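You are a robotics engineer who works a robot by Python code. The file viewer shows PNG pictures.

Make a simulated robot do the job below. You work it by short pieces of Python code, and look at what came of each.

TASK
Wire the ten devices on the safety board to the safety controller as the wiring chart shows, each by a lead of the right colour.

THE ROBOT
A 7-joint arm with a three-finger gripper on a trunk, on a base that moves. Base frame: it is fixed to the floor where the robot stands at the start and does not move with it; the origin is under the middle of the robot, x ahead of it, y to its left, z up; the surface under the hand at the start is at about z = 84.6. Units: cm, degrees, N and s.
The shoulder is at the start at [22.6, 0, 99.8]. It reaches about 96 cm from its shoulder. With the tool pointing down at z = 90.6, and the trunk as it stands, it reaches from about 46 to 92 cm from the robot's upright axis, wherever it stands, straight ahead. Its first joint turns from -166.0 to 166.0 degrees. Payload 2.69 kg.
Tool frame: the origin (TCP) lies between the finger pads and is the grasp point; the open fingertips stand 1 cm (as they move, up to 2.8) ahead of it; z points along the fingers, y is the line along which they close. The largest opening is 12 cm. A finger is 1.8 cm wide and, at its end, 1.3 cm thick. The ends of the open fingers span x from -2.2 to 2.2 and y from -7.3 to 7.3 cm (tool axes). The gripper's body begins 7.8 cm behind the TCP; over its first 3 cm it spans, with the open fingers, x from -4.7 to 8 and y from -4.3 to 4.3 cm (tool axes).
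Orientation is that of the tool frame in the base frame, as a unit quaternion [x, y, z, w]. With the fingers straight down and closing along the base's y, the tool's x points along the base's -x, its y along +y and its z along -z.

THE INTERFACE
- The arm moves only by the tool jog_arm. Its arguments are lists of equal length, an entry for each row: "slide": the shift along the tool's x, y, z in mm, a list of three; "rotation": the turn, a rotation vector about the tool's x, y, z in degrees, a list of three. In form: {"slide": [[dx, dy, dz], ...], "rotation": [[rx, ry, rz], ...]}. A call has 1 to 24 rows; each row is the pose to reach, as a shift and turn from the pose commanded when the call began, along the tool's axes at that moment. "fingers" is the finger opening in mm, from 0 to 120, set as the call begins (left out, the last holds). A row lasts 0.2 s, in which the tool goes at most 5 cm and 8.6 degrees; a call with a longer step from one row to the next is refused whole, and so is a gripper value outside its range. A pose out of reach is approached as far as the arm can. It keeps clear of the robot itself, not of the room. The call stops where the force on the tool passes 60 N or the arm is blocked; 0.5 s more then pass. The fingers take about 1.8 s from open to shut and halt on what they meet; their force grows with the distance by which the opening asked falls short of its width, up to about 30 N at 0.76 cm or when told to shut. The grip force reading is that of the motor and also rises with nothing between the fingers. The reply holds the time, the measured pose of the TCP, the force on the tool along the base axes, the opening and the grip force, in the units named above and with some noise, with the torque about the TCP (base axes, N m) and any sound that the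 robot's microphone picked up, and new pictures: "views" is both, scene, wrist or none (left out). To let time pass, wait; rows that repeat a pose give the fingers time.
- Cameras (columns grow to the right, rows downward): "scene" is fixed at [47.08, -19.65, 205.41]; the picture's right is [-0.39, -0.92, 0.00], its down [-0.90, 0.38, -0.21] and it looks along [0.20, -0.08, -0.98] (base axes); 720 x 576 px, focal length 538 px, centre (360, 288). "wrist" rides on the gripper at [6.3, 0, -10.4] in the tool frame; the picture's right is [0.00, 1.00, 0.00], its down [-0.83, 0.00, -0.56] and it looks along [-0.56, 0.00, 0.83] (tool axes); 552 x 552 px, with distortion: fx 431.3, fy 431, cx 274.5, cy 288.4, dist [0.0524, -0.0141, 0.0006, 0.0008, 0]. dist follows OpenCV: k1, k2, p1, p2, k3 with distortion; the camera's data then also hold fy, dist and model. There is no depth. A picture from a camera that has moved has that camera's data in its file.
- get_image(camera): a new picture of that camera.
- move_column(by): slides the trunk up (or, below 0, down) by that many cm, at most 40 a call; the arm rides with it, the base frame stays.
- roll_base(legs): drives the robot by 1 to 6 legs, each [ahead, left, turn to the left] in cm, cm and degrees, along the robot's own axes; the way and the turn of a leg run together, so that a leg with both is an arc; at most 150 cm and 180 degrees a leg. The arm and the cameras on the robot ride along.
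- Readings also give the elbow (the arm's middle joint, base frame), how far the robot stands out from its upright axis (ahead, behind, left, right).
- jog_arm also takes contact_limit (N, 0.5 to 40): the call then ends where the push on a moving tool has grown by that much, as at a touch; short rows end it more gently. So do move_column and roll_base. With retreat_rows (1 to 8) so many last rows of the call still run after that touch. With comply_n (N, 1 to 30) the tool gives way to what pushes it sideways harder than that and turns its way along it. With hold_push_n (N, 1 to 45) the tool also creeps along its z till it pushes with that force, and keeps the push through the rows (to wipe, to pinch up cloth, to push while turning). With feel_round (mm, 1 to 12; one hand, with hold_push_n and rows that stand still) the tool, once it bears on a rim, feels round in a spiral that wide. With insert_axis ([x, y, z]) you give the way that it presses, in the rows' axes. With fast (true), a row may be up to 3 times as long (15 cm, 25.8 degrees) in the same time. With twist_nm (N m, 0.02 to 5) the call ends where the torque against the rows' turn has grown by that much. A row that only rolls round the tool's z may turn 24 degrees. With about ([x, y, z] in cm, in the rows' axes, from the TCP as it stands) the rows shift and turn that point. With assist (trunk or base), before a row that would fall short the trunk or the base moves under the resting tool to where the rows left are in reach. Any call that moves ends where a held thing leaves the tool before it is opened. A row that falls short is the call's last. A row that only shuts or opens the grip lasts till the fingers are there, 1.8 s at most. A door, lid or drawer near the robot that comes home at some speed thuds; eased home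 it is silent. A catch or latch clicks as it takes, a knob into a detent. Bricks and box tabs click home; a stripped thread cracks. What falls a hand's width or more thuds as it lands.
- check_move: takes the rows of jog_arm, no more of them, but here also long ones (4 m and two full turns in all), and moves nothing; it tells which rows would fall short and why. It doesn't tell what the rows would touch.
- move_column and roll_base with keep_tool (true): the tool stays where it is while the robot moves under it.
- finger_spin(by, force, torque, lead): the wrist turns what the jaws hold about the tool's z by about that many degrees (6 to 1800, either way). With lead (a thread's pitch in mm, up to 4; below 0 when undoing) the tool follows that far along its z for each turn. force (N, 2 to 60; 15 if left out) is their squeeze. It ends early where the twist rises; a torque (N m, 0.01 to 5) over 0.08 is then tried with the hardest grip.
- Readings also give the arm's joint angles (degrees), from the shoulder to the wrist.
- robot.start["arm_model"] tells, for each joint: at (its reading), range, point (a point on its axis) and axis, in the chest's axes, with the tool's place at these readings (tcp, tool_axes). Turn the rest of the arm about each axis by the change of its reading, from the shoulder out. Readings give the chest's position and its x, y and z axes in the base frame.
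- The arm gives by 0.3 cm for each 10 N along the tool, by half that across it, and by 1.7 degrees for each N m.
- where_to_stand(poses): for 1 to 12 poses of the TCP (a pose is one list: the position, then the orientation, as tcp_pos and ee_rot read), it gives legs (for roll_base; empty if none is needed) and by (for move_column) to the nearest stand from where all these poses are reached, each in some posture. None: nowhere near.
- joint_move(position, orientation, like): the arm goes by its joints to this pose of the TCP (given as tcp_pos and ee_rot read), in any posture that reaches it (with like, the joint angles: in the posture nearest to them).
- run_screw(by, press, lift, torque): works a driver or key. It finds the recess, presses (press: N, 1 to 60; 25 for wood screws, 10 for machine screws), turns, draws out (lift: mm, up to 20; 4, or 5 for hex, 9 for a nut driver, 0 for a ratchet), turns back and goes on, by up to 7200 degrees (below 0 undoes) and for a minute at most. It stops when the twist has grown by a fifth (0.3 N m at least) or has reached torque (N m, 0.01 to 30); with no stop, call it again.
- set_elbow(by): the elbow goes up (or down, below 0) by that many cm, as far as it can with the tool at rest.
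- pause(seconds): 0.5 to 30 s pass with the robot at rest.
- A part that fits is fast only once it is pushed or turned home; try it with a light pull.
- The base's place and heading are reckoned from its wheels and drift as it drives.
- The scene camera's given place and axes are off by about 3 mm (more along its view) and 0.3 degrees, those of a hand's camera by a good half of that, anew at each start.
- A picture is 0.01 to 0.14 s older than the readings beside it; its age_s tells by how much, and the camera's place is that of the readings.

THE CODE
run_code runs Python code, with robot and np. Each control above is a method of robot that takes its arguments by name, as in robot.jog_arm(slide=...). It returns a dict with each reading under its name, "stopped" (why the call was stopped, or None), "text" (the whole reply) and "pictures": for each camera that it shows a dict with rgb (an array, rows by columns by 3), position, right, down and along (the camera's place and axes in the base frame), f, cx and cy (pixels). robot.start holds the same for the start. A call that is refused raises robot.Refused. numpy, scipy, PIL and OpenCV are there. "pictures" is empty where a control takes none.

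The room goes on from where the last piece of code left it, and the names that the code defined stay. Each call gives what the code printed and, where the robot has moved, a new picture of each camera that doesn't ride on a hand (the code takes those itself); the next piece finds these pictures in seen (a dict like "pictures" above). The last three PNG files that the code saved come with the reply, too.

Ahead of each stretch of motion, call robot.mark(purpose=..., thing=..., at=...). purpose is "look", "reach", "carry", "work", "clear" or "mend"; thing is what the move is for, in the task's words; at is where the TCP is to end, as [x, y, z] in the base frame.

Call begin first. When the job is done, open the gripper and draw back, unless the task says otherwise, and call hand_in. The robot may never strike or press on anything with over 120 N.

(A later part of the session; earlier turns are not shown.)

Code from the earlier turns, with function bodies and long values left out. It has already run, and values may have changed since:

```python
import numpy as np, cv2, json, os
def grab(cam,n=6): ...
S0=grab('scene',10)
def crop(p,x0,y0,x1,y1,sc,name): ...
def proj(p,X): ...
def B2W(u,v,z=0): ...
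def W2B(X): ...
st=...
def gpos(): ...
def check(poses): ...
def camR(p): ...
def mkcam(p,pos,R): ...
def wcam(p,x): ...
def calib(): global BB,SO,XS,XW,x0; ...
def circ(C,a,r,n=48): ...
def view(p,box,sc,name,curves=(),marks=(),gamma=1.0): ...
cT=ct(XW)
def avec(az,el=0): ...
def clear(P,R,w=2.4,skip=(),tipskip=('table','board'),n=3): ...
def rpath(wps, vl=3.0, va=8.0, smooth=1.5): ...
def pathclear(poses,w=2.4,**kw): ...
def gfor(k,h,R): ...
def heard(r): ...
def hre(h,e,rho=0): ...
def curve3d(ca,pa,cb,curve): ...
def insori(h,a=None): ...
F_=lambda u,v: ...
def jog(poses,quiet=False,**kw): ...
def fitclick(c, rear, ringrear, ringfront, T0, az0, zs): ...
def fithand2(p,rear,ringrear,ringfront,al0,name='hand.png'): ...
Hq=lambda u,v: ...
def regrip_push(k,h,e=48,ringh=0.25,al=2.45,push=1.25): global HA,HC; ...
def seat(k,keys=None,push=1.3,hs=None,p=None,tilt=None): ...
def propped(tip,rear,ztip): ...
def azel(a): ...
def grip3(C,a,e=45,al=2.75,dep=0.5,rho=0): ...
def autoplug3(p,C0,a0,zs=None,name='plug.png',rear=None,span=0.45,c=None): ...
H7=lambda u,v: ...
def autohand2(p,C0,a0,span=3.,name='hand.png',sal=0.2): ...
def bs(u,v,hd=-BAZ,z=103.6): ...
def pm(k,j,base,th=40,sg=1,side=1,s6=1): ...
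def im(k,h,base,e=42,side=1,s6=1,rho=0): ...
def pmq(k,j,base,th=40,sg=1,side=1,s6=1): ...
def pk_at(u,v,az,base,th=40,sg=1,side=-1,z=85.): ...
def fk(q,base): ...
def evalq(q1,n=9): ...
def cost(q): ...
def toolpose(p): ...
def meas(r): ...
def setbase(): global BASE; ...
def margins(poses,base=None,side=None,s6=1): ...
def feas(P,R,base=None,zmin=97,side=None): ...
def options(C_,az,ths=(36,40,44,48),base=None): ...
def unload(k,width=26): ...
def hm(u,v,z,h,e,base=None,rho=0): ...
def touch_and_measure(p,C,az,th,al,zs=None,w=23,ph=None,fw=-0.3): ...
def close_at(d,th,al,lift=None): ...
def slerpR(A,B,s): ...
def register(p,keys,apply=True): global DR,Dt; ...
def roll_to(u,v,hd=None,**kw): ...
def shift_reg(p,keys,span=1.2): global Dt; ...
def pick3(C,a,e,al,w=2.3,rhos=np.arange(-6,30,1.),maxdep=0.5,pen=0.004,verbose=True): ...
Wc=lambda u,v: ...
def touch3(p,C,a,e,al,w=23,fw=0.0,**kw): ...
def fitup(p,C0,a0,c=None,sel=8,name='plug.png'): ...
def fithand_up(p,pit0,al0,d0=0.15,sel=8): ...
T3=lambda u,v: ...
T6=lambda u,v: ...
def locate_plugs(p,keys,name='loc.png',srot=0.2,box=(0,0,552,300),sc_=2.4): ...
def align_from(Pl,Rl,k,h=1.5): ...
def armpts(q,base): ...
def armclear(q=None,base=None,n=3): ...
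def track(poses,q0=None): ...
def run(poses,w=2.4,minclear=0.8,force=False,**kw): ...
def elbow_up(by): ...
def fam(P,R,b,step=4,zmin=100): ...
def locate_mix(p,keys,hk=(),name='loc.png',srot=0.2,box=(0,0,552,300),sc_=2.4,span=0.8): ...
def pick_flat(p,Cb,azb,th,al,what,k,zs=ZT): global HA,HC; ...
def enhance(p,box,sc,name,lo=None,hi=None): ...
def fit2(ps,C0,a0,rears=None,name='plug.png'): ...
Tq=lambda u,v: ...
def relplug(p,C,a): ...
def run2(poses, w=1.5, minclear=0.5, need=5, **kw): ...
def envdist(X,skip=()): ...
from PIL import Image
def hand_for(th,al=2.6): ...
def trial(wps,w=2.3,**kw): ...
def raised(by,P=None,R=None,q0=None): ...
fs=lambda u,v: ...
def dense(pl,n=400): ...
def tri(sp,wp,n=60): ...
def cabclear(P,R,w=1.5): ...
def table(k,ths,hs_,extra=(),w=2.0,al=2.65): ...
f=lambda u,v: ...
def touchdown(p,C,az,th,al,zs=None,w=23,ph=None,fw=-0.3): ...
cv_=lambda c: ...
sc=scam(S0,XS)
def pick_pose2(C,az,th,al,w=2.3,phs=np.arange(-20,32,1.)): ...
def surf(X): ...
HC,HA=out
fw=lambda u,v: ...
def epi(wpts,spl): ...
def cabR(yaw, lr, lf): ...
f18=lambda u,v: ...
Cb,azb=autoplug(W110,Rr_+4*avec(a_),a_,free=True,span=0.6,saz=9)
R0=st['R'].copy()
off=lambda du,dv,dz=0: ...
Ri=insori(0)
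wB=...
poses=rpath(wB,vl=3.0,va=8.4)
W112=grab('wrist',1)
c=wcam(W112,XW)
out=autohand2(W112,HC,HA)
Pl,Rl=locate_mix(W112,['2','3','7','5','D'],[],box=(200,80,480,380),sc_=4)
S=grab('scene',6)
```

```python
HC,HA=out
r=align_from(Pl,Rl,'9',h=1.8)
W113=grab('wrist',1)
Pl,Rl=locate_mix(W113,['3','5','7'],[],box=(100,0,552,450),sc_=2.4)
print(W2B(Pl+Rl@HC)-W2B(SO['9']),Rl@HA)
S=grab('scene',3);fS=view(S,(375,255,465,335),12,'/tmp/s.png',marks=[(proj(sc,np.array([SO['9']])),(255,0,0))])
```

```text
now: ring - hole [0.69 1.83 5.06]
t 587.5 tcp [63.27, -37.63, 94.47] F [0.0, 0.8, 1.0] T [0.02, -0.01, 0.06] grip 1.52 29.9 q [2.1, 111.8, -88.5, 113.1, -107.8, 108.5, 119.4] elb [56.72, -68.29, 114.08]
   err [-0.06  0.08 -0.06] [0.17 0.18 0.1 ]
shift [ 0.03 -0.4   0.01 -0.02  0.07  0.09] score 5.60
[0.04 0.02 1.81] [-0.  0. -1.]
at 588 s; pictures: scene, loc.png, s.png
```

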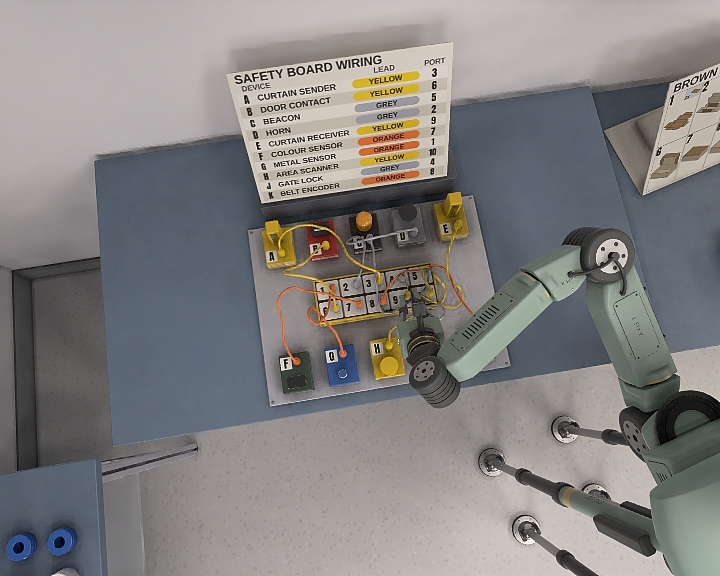

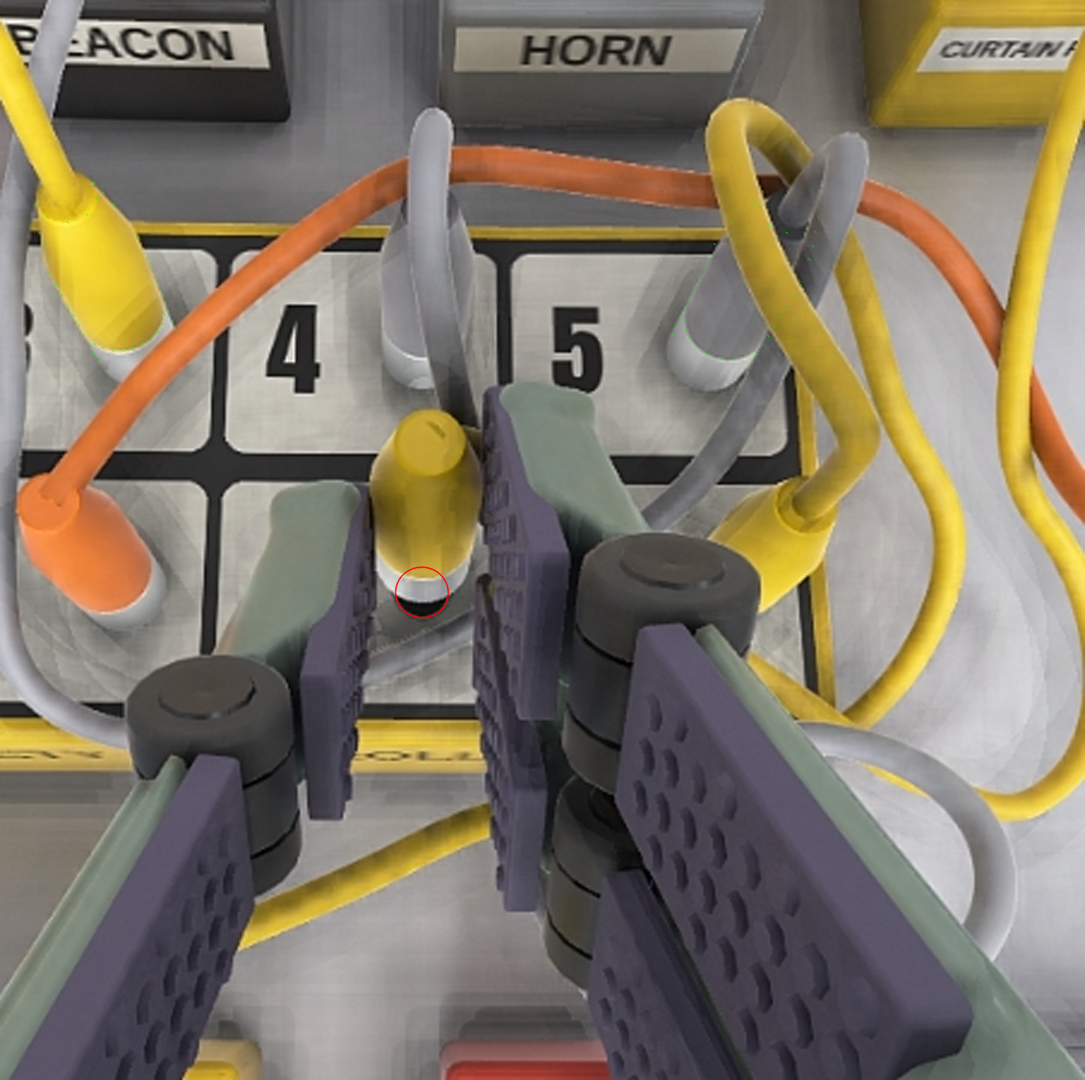

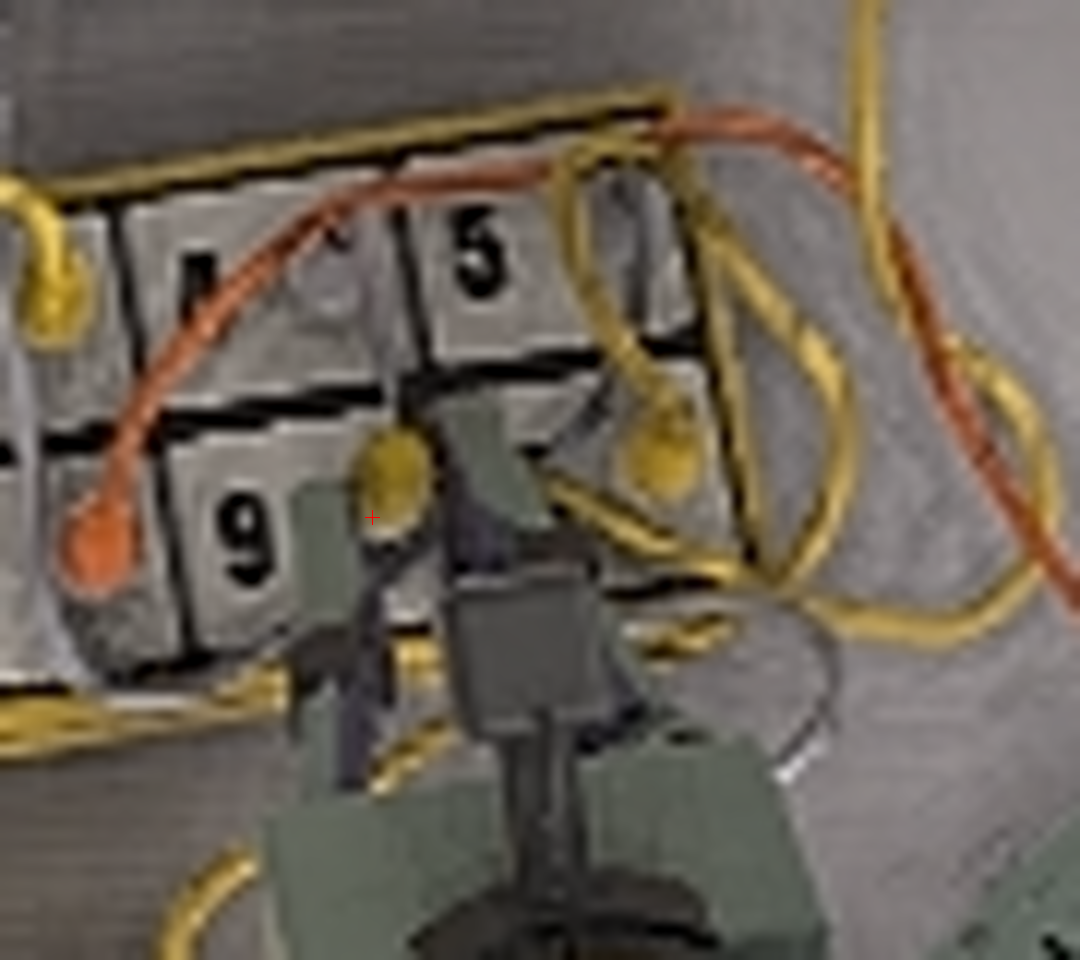

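```python
st['P'],st['R']=Pl,Rl
r=seat('9',hs={},p=W113,tilt=13)
print(heard(st['last']))
W114=grab('wrist',1);view(W114,(100,0,552,450),2.4,'/tmp/w.png')
```

```text
ring - hole [0.04 0.01 1.81]
t 590.4 tcp [63.1, -37.63, 93.34] F [2.0, 0.6, 3.8] T [-0.05, -0.13, -0.01] grip 1.52 30.1 q [1.7, 111.1, -89.7, 113.7, -108.7, 108.2, 120.6] elb [56.43, -68.08, 113.62]
   err [-0.25  0.1  -0.  ] [ 0.08 -0.3  -0.05]
finger gap 0.49, tilt 13 -> 1.04
t 593.2 tcp [63.42, -37.63, 92.95] F [0.7, -1.1, 23.9] T [-0.15, -0.49, -0.01] grip 1.46 29.9 q [4.9, 107.6, -84.7, 109.5, -101.8, 105.1, 115.1] elb [57.32, -70.02, 111.74]
   extra {'heard': 'snap'} 
   err [-0.26  0.18  0.97] [ 0.01 -1.37 -0.37]
snap
at 593 s; pictures: scene, w.png
```

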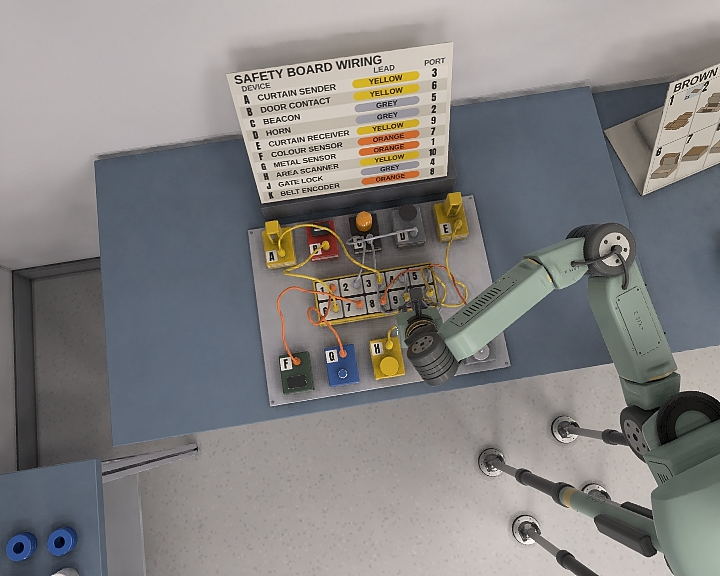

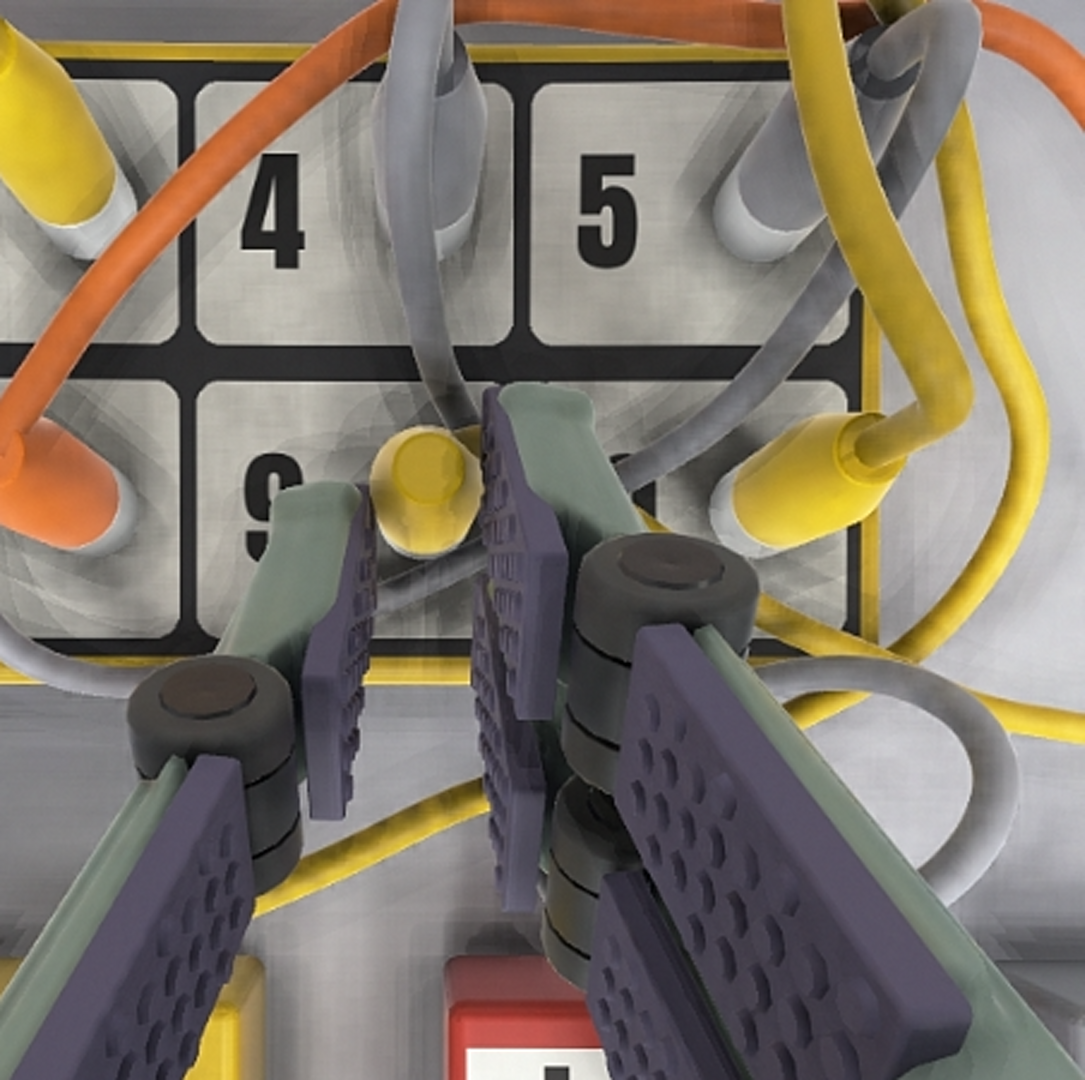

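```python
r=unload('9',width=23)
R0=st['R'].copy();G0=gpos()
poses=rpath([(G0-5*R0[:,2]+[0,0,0.5],R0),(G0-9*R0[:,2]+[0,0,3]+off(0,1.5),R0)],vl=1.5,va=6)
r=run(poses,w=2.3,minclear=0.3,contact_limit=5)
W115=grab('wrist',1);view(W115,(0,0,552,552),2,'/tmp/w.png')
```

```text
t 593.9 tcp [63.56, -37.5, 92.91] F [2.3, 0.0, 3.2] T [-0.01, -0.13, 0.03] grip 1.46 30.3 q [5.1, 107.8, -84.3, 109.0, -100.9, 105.1, 114.5] elb [57.04, -70.05, 111.79]
   err [-0.12  0.31 -0.08] [-0.02 -0.41 -0.3 ]
10 rows; clear (0.12, 'tips', 'plug9', 0) arm (14.9, 'plugJ', 18, 0) margins [12, 11, 10, 9, 9, 8, 7, 6, 5, 5] q end [ -1. 118. -78. 101. -90. 111. 113.]
every row is in reach
NOT RUN
at 595 s; pictures: scene, w.png
```

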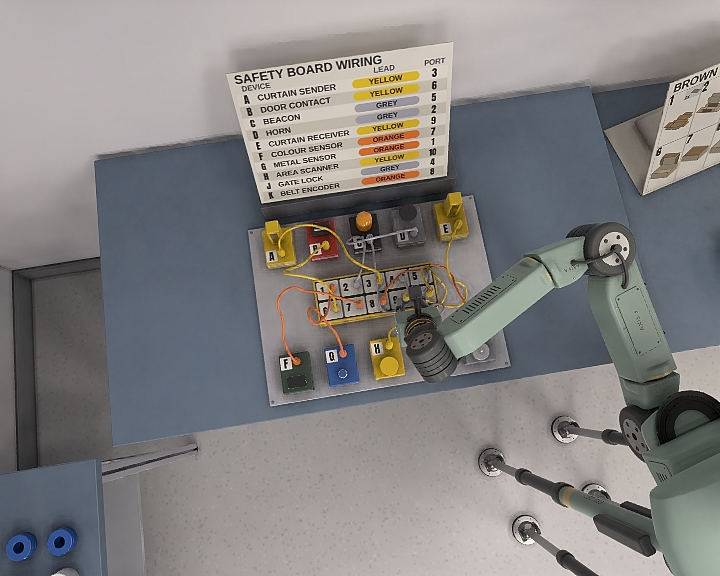

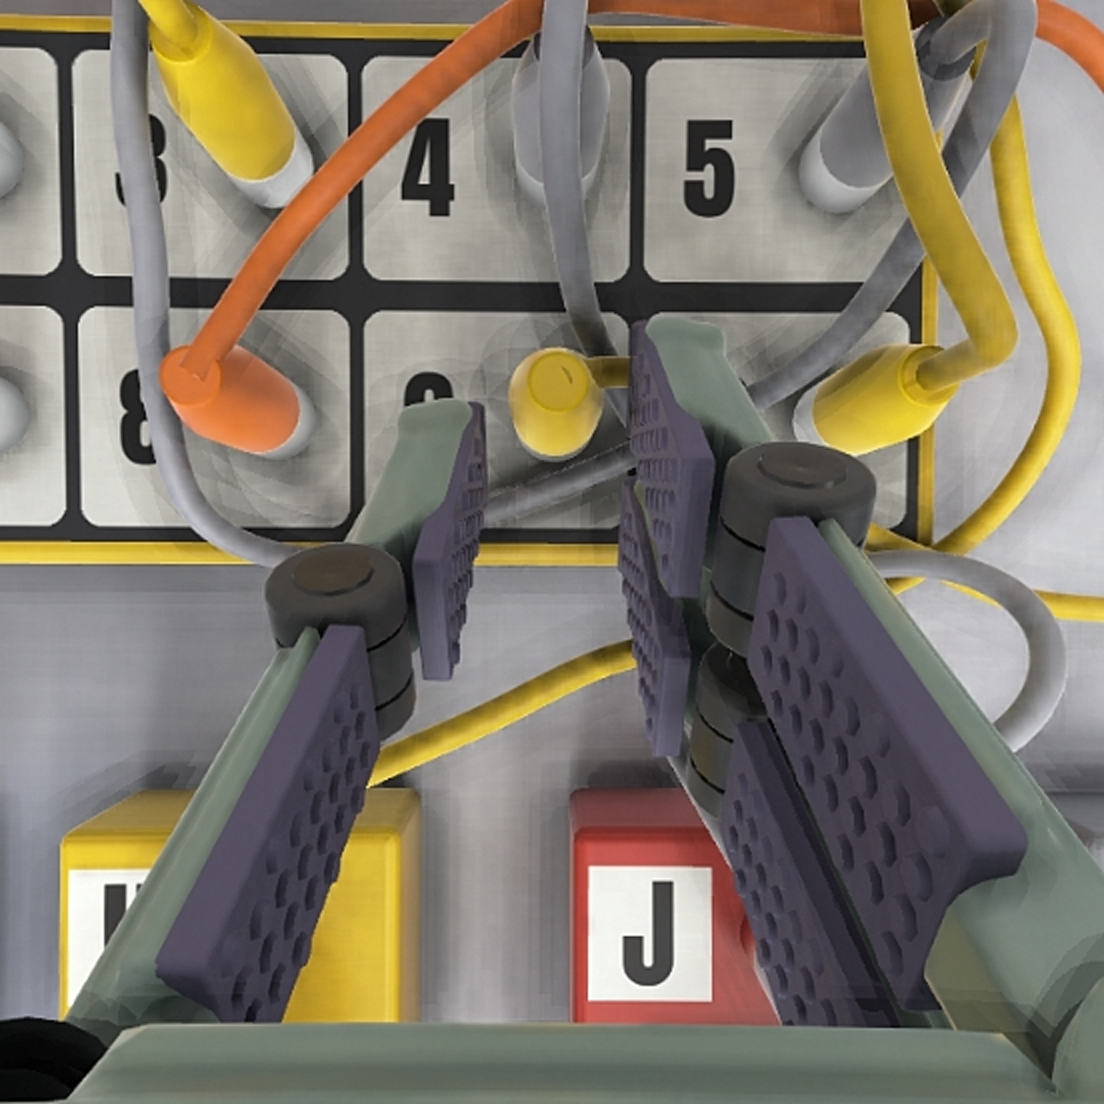

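```python
poses=rpath([(G0-5*R0[:,2]+[0,0,0.5],R0),(G0-10*R0[:,2]+[0,0,4],R0)],vl=1.5,va=6)
r=run(poses,w=2.3,minclear=0.0,contact_limit=5)
W115=grab('wrist',1);view(W115,(0,0,552,552),2,'/tmp/w.png')
```

```text
11 rows; clear (0.13, 'tips', 'plug9', 0) arm (14.9, 'plugJ', 18, 0) margins [12, 11, 10, 9, 9, 8, 7, 6, 6, 5, 4] q end [  1. 119. -75. 102. -88. 112. 113.]
every row is in reach
t 600.4 tcp [58.29, -36.27, 105.41] F [-0.5, 0.7, -0.2] T [0.05, -0.01, 0.0] grip 2.22 0.1 q [1.0, 117.6, -73.5, 102.6, -88.9, 114.0, 113.0] elb [54.61, -67.83, 118.04]
   err [-0.02 -0.14 -0.04] [ 0.17  0.19 -0.07]
arm clear now [(16.8, 'table', 0)]
at 600 s; pictures: scene, w.png
```

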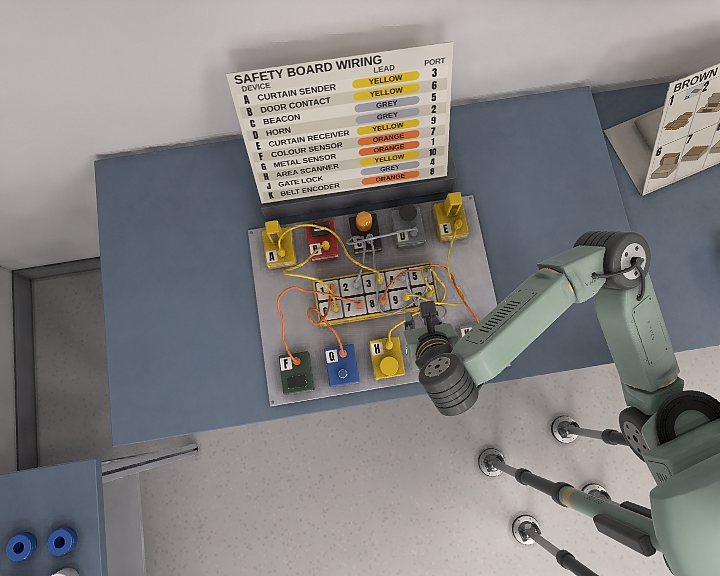

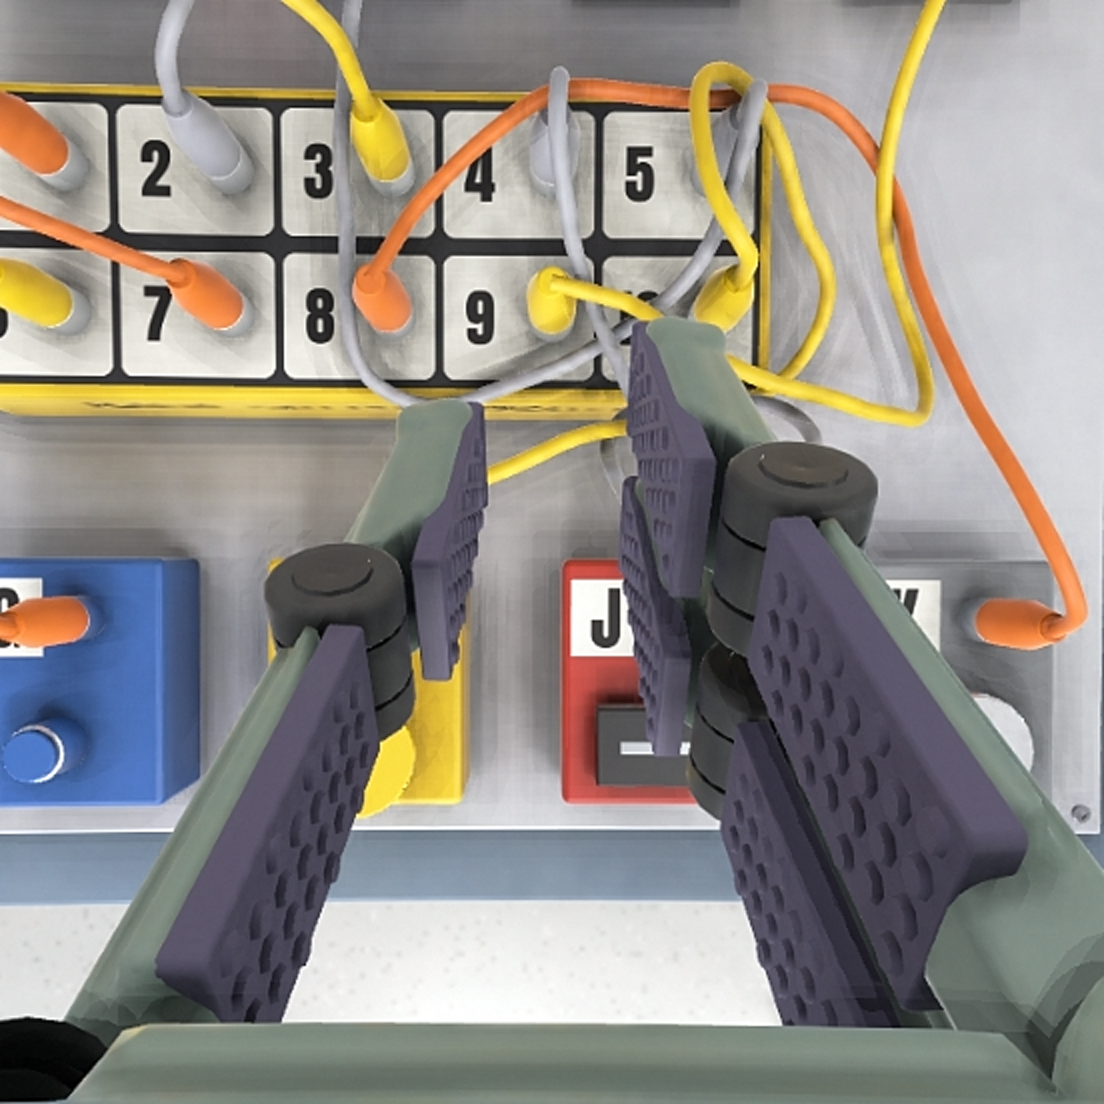

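```python
R0=st['R'].copy();CAB={}
Rf=hre(88,27,0)
poses=trial([(B2W(-9,-12,110),slerpR(R0,Rf,0.25)),(B2W(-2,-36,113),Rf)],w=6)
print([armclear(q,n=1)[0][0] for q in track(poses)]);r=check(poses)
P,R_=poses[-1];cF=mkcam(W115,P+R_@cT['position'],R_@camR(cT));print({k:np.round(proj(cF,SO[k][None])[0]).tolist() for k in SO})
```

```text
14 (10.05, 'tips', 'plugJ', 0) (-2.6, 'table2', 7, 13) [3, 4, 6, 6, 12, 11, 8, 7, 7, 10, 14, 19, 23, 25]
0 [ -8.   -6.  104.4] [ 3. 57.  0.] [  3. 118. -72. 105. -89. 113. 112.] [(10.05, 'tips', 'plugJ')]
3 [ -8.6 -12.1 109.5] [27. 50.  6.] [ 21. 116. -53. 122. -89. 108.  97.] [(14.93, 'tips', 'plugK')]
6 [ -6.7 -20.  111. ] [49. 42.  8.] [ 38.  97. -35. 135. -89. 102.  69.] [(16.89, 'tips', 'plugK')]
9 [ -4.4 -27.9 112. ] [69. 34.  5.] [ 46.  75. -21. 134. -80. 100.  32.] [(19.51, 'tips', 'plugK')]
12 [ -2.3 -35.1 112.9] [86. 28.  1.] [ 47.  65. -13. 121. -67. 105.   2.] [(24.57, 'tips', 'plugK')]
13 [ -2. -36. 113.] [88. 27. -0.] [ 48.  65. -13. 119. -65. 105.  -2.] [(25.35, 'tips', 'plugK')]
[17.0, 17.1, 17.2, 16.8, 16.1, 15.0, 13.6, 11.6, 7.3, 3.3, 0.3, -1.7, -2.4, -2.6]
every row is in reach
{'A': [363.0, 10.0], 'B': [372.0, 53.0], 'C': [383.0, 104.0], 'D': [396.0, 165.0], 'E': [412.0, 239.0], 'F': [191.0, 13.0], 'G': [187.0, 57.0], 'H': [182.0, 109.0], 'J': [175.0, 170.0], 'K': [167.0, 245.0], '1': [297.0, 50.0], '2': [299.0, 76.0], '3': [302.0, 104.0], '4': [304.0, 135.0], '5': [307.0, 169.0], '6': [262.0, 51.0], '7': [263.0, 77.0], '8': [263.0, 105.0], '9': [264.0, 136.0], '10': [265.0, 169.0]}
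at 600 s; pictures: scene
```

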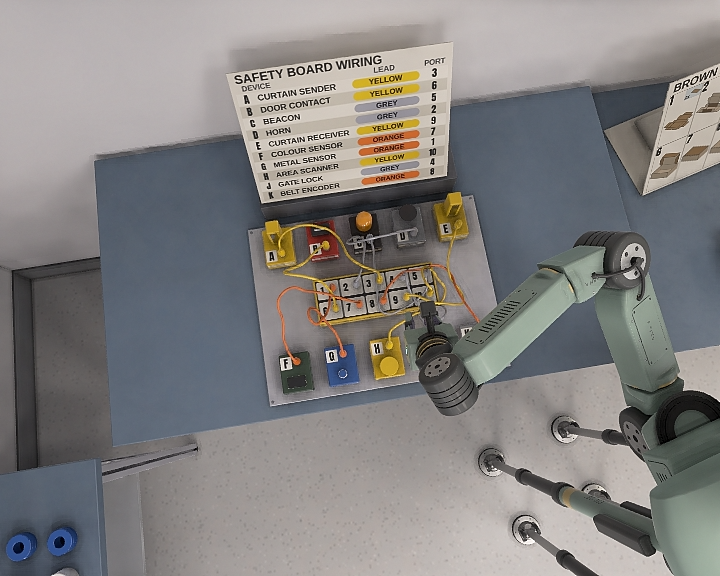

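```python
best_=[]
for u,v,z,h,e in ((4,-32,113,90,30),(6,-34,116,95,30),(8,-34,118,100,32),(4,-30,118,92,30),(8,-32,114,100,28),(2,-28,116,88,28)):
    Rf=hre(h,e,0);poses=rpath([(B2W(-5,-10,111),slerpR(R0,Rf,0.3)),(B2W(u,v,z),Rf)],vl=3.3,va=8.4);qs=track(poses)
    P,R_=poses[-1];cF=mkcam(W115,P+R_@cT['position'],R_@camR(cT));uv=proj(cF,np.array([SO[k] for k in SO]))
    print((u,v,z,h,e),len(poses),pathclear(poses,6),min(armclear(q,n=1)[0] for q in qs),min(margins(poses)),np.round(qs[-1]),np.round(uv.min(0)),np.round(uv.max(0)))
```

```text
(4, -32, 113, 90, 30) 14 (10.17, 'tips', 'plugJ', 0) (0.5, 'table2', 7) 3 [ 46.  70. -22. 109. -70. 102. -11.] [105.   1.] [362. 262.]
(6, -34, 116, 95, 30) 15 (10.14, 'tips', 'plugJ', 0) (3.5, 'table2', 7) 3 [ 44.  76. -20.  97. -66. 106. -17.] [114.   8.] [354. 265.]
(8, -34, 118, 100, 32) 15 (10.14, 'tips', 'plugJ', 0) (6.2, 'table2', 7) 4 [ 42.  82. -22.  86. -63. 109. -24.] [118.  -1.] [372. 266.]
(4, -30, 118, 92, 30) 14 (10.16, 'tips', 'plugJ', 0) (5.0, 'table2', 7) 3 [ 40.  77. -19. 102. -69. 103.  -9.] [123.  44.] [358. 305.]
(8, -32, 114, 100, 28) 15 (10.09, 'tips', 'plugJ', 0) (2.3, 'table2', 7) 4 [ 42.  74. -23.  93. -65. 105. -25.] [98. 15.] [373. 285.]
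(2, -28, 116, 88, 28) 13 (10.23, 'tips', 'plugJ', 0) (2.2, 'table2', 7) 4 [ 42.  73. -21. 112. -72.  98.  -3.] [125.  58.] [377. 327.]
at 600 s; pictures: none, as the robot has not moved
```

```python
for u,v,z,h,e in ((10,-33,120,103,34),(8,-30,122,100,36),(10,-30,120,105,36),(12,-34,120,106,34)):
    Rf=hre(h,e,0);poses=rpath([(B2W(-4,-11,110),hre(35,58,0)),(B2W(5,-24,115),hre(80,50,0)),(B2W(u,v,z),Rf)],vl=3.3,va=8.4);qs=track(poses)
    P,R_=poses[-1];cF=mkcam(W115,P+R_@cT['position'],R_@camR(cT));uv=proj(cF,np.array([SO[k] for k in SO]))
    print((u,v,z,h,e),len(poses),pathclear(poses,6),min(armclear(q,n=1)[0] for q in qs),margins(poses),np.round(qs[-1]),np.round(uv.min(0)),np.round(uv.max(0)))
```

```text
(10, -33, 120, 103, 34) 16 (10.01, 'tips', 'plugJ', 0) (11.6, 'table2', 6) [3, 5, 7, 10, 12, 14, 17, 21, 22, 24, 25, 26, 25, 24, 22, 21] [ 42.  90. -28.  75. -60. 109. -32.] [113.  -6.] [376. 271.]
(8, -30, 122, 100, 36) 15 (10.03, 'tips', 'plugJ', 0) (12.4, 'table', 0) [3, 5, 7, 10, 11, 14, 17, 21, 23, 24, 25, 24, 24, 24, 23] [ 40.  93. -28.  79. -62. 107. -24.] [118.   8.] [368. 292.]
(10, -30, 120, 105, 36) 15 (10.05, 'tips', 'plugJ', 0) (12.1, 'table2', 6) [4, 5, 8, 9, 11, 14, 17, 21, 24, 24, 26, 25, 23, 21, 21] [ 39.  92. -30.  73. -61. 109. -32.] [108. -12.] [388. 286.]
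(12, -34, 120, 106, 34) 16 (10.04, 'tips', 'plugJ', 0) (11.9, 'table2', 6) [3, 5, 8, 9, 11, 14, 17, 21, 24, 24, 25, 25, 24, 22, 20, 18] [ 41.  93. -30.  66. -58. 112. -39.] [110. -15.] [383. 261.]
at 600 s; pictures: none, as the robot has not moved
```

```python
Rf=hre(100,35,0);poses=rpath([(B2W(-4,-11,110),hre(35,58,0)),(B2W(5,-24,115),hre(80,50,0)),(B2W(8,-32,121.5),Rf)],vl=3.3,va=8.4)
robot.mark(purpose='clear',thing='safety board',at=[float(v) for v in np.round(poses[-1][0],1)])
r=run(poses,w=8,fingers=90)
W116=grab('wrist',4);view(W116,(60,0,440,320),3.2,'/tmp/w.png')
S=grab('scene',8);view(S,(235,195,525,415),4.5,'/tmp/s.png');view(S,(215,35,465,210),4.5,'/tmp/c.png')
```

```text
15 rows; clear (10.05, 'tips', 'plugJ', 0) arm (12.1, 'table2', 6, 11) margins [3, 5, 8, 9, 11, 14, 17, 21, 24, 24, 26, 25, 25, 24, 23] q end [ 42.  91. -27.  80. -60. 108. -25.]
every row is in reach
t 603.7 tcp [69.5, -69.13, 122.25] F [0.1, 1.0, 0.7] T [0.01, 0.03, 0.0] grip 9.05 0.1 q [48.0, 94.4, -34.5, 79.1, -53.5, 102.6, -29.5] elb [48.61, -95.77, 106.2]
   err [ 0.01 -0.01 -0.06] [-0.17 -0.12 -0.03]
arm clear now [(13.4, 'table', 0)]
at 604 s; pictures: scene, w.png, s.png, c.png
```

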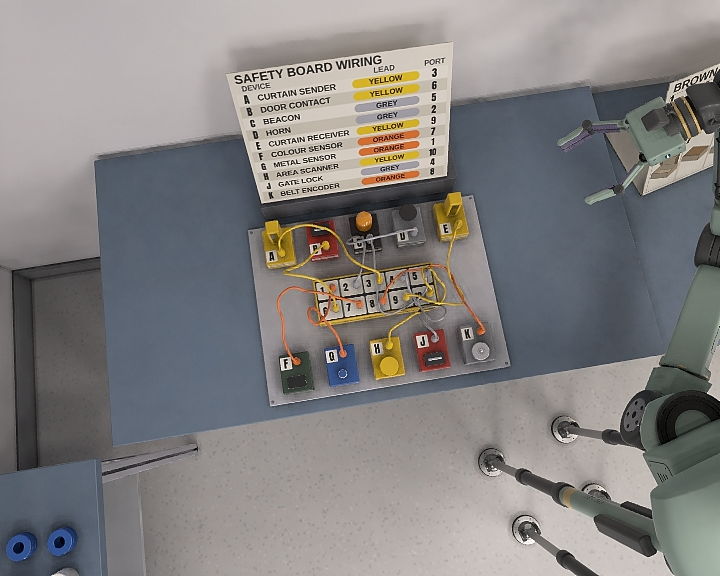

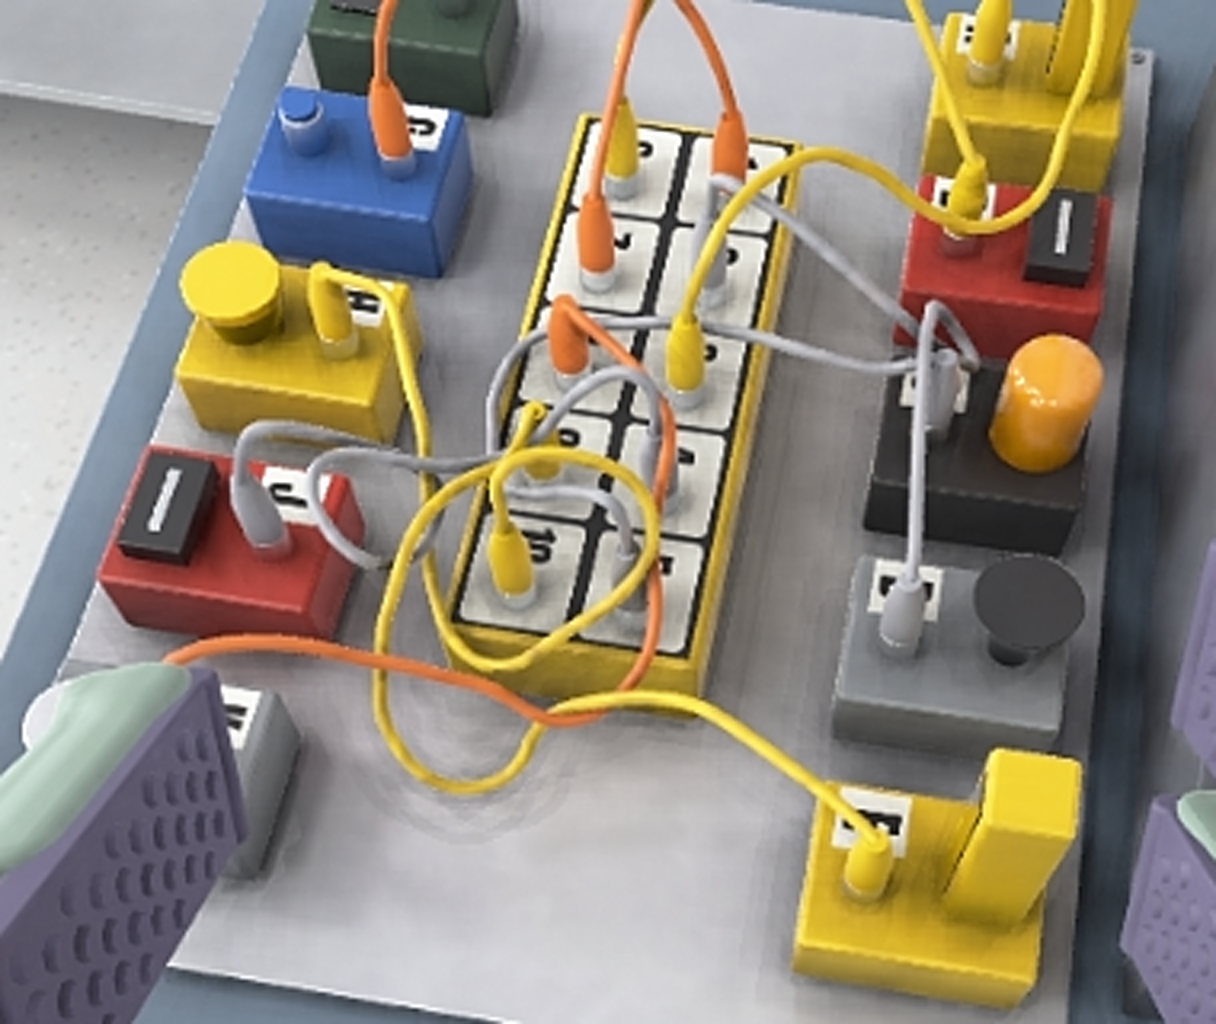

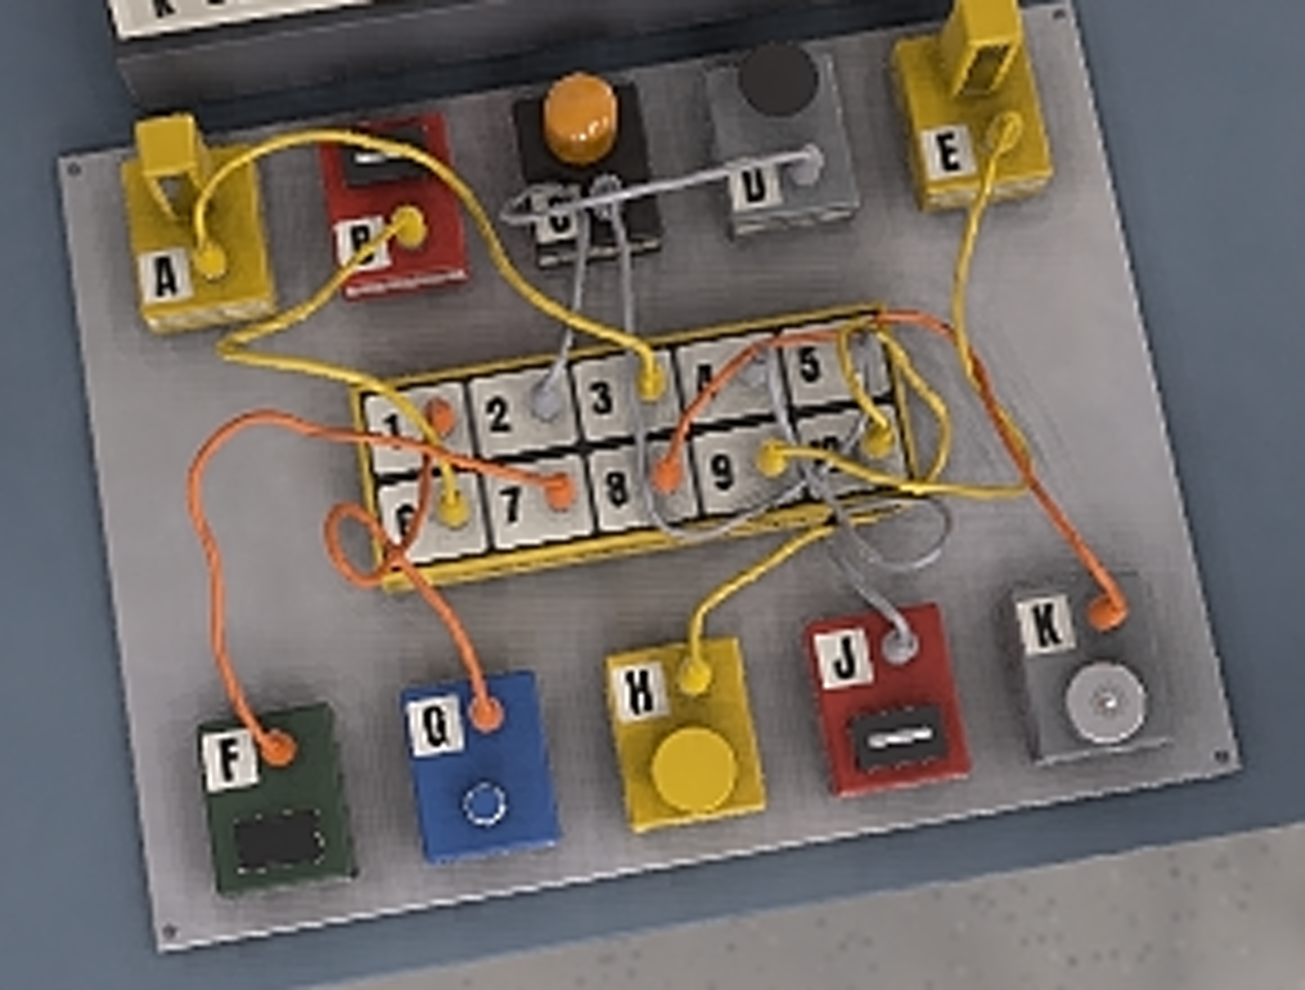

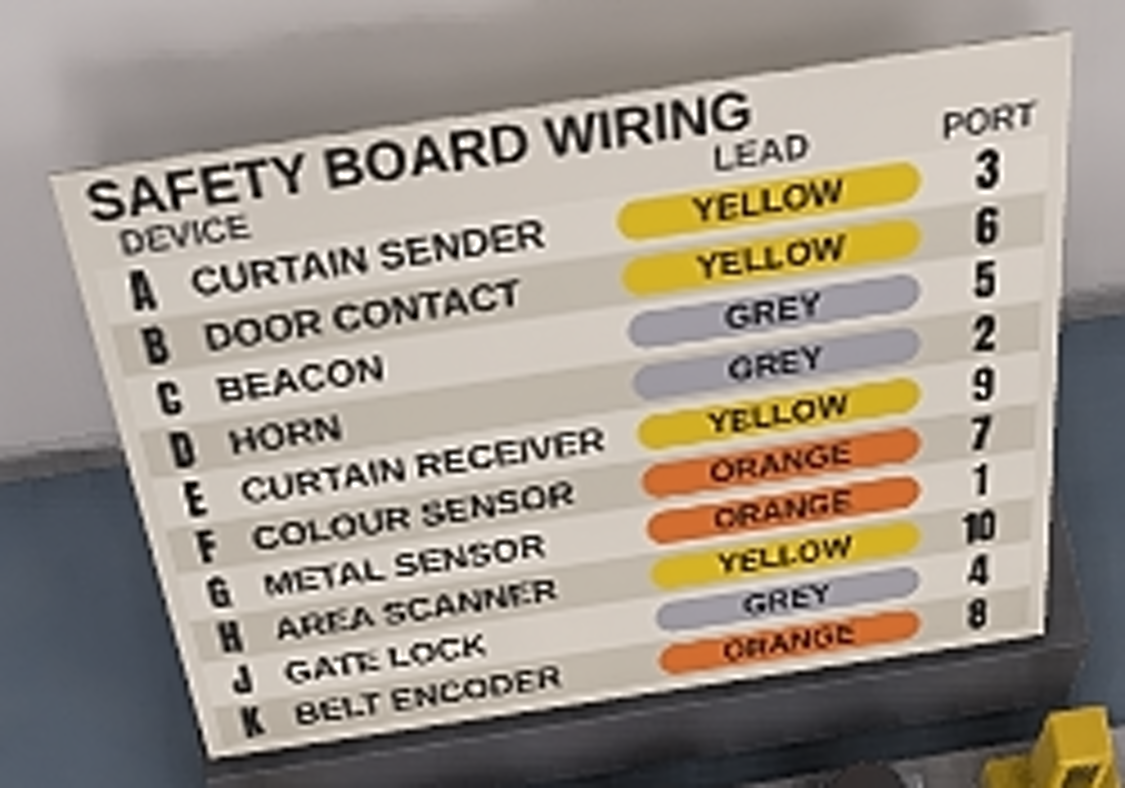

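```python
Pl,Rl=locate_mix(W116,['G','H','J','7','3','10','D','E','2'],[],box=(60,0,440,320),sc_=2,name='/tmp/x.png')
cw=mkcam(W116,Pl+Rl@cT['position'],Rl@camR(cT))
P5,R5=locate_mix(W115,['2','3','7','8','K','G'],[],box=(0,0,552,400),sc_=1,name='/tmp/x.png');c5=mkcam(W115,P5+R5@cT['position'],R5@camR(cT))
tiles=[];dn=np.array([0,0,-1.])
for k in SO:
    p,c_=(W115,c5) if k in ('K','1','4','9') else (W116,cw)
    m=proj(c_,(SO[k]+[0,0,1.8])[None])[0];hw=34 if p is W115 else 22;s=240/(2*hw)
    M=np.array([[s,0,120-s*m[0]],[0,s,120-s*m[1]]]);a=np.ascontiguousarray(np.clip(cv2.warpAffine(np.asarray(p['rgb'],np.float32),M,(240,240),flags=cv2.INTER_CUBIC),0,255).astype(np.uint8))
    for z,r_ in ((0,.745),(1.1,.745),(4,.43)):
        uv=proj(c_,circ(SO[k]+[0,0,z],dn,r_))@M[:,:2].T+M[:,2]
        for q in uv[::2]: cv2.circle(a,(int(q[0]),int(q[1])),1,(255,0,255),-1)
    cv2.putText(a,k,(5,28),cv2.FONT_HERSHEY_SIMPLEX,1,(0,255,0),2);tiles.append(a)
Image.fromarray(np.vstack([np.hstack(tiles[i:i+5]) for i in range(0,20,5)])).save('/tmp/t.png')
A=np.asarray(S0['rgb'],np.float32);B=np.asarray(S['rgb'],np.float32)
Image.fromarray(np.hstack([A,B]).clip(0,255).astype(np.uint8)).save('/tmp/d.png')
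```

```text
shift [ 0.09 -0.22  0.01 -0.03 -0.04 -0.  ] score 6.42
shift [-0.22 -0.31 -0.05  0.06  0.01 -0.21] score 5.99
at 604 s; pictures: x.png, t.png, d.png
```

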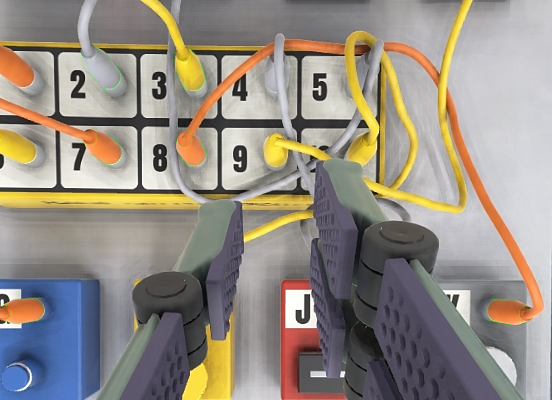

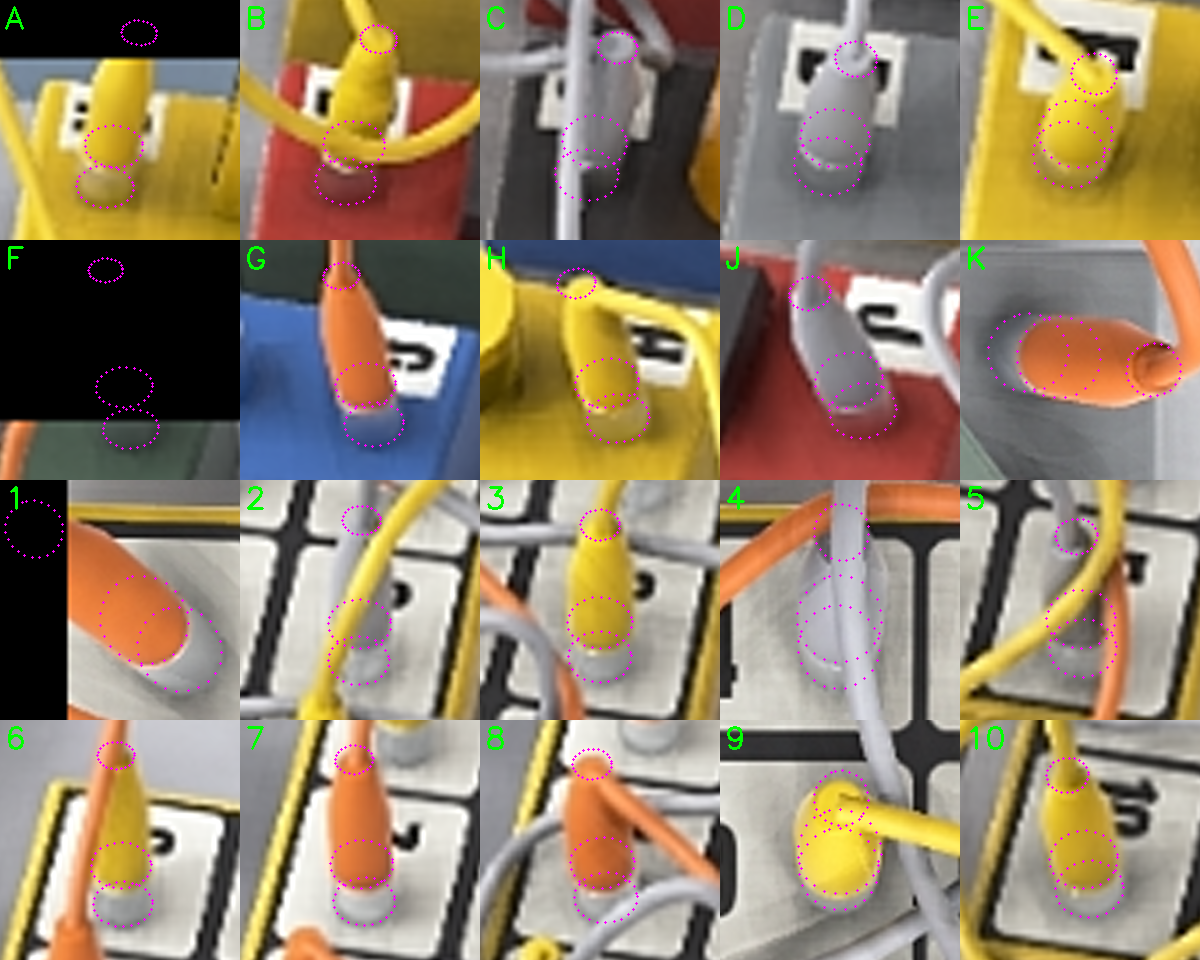

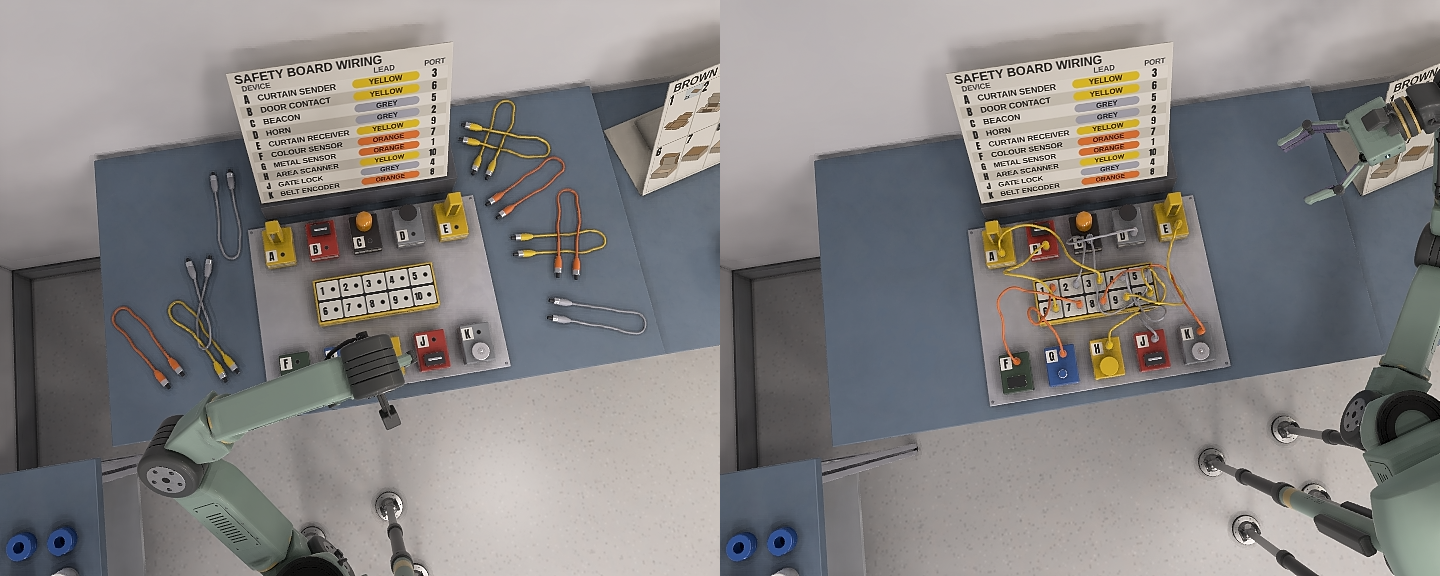

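Request:
hand_in()

```text
Handed in.
```

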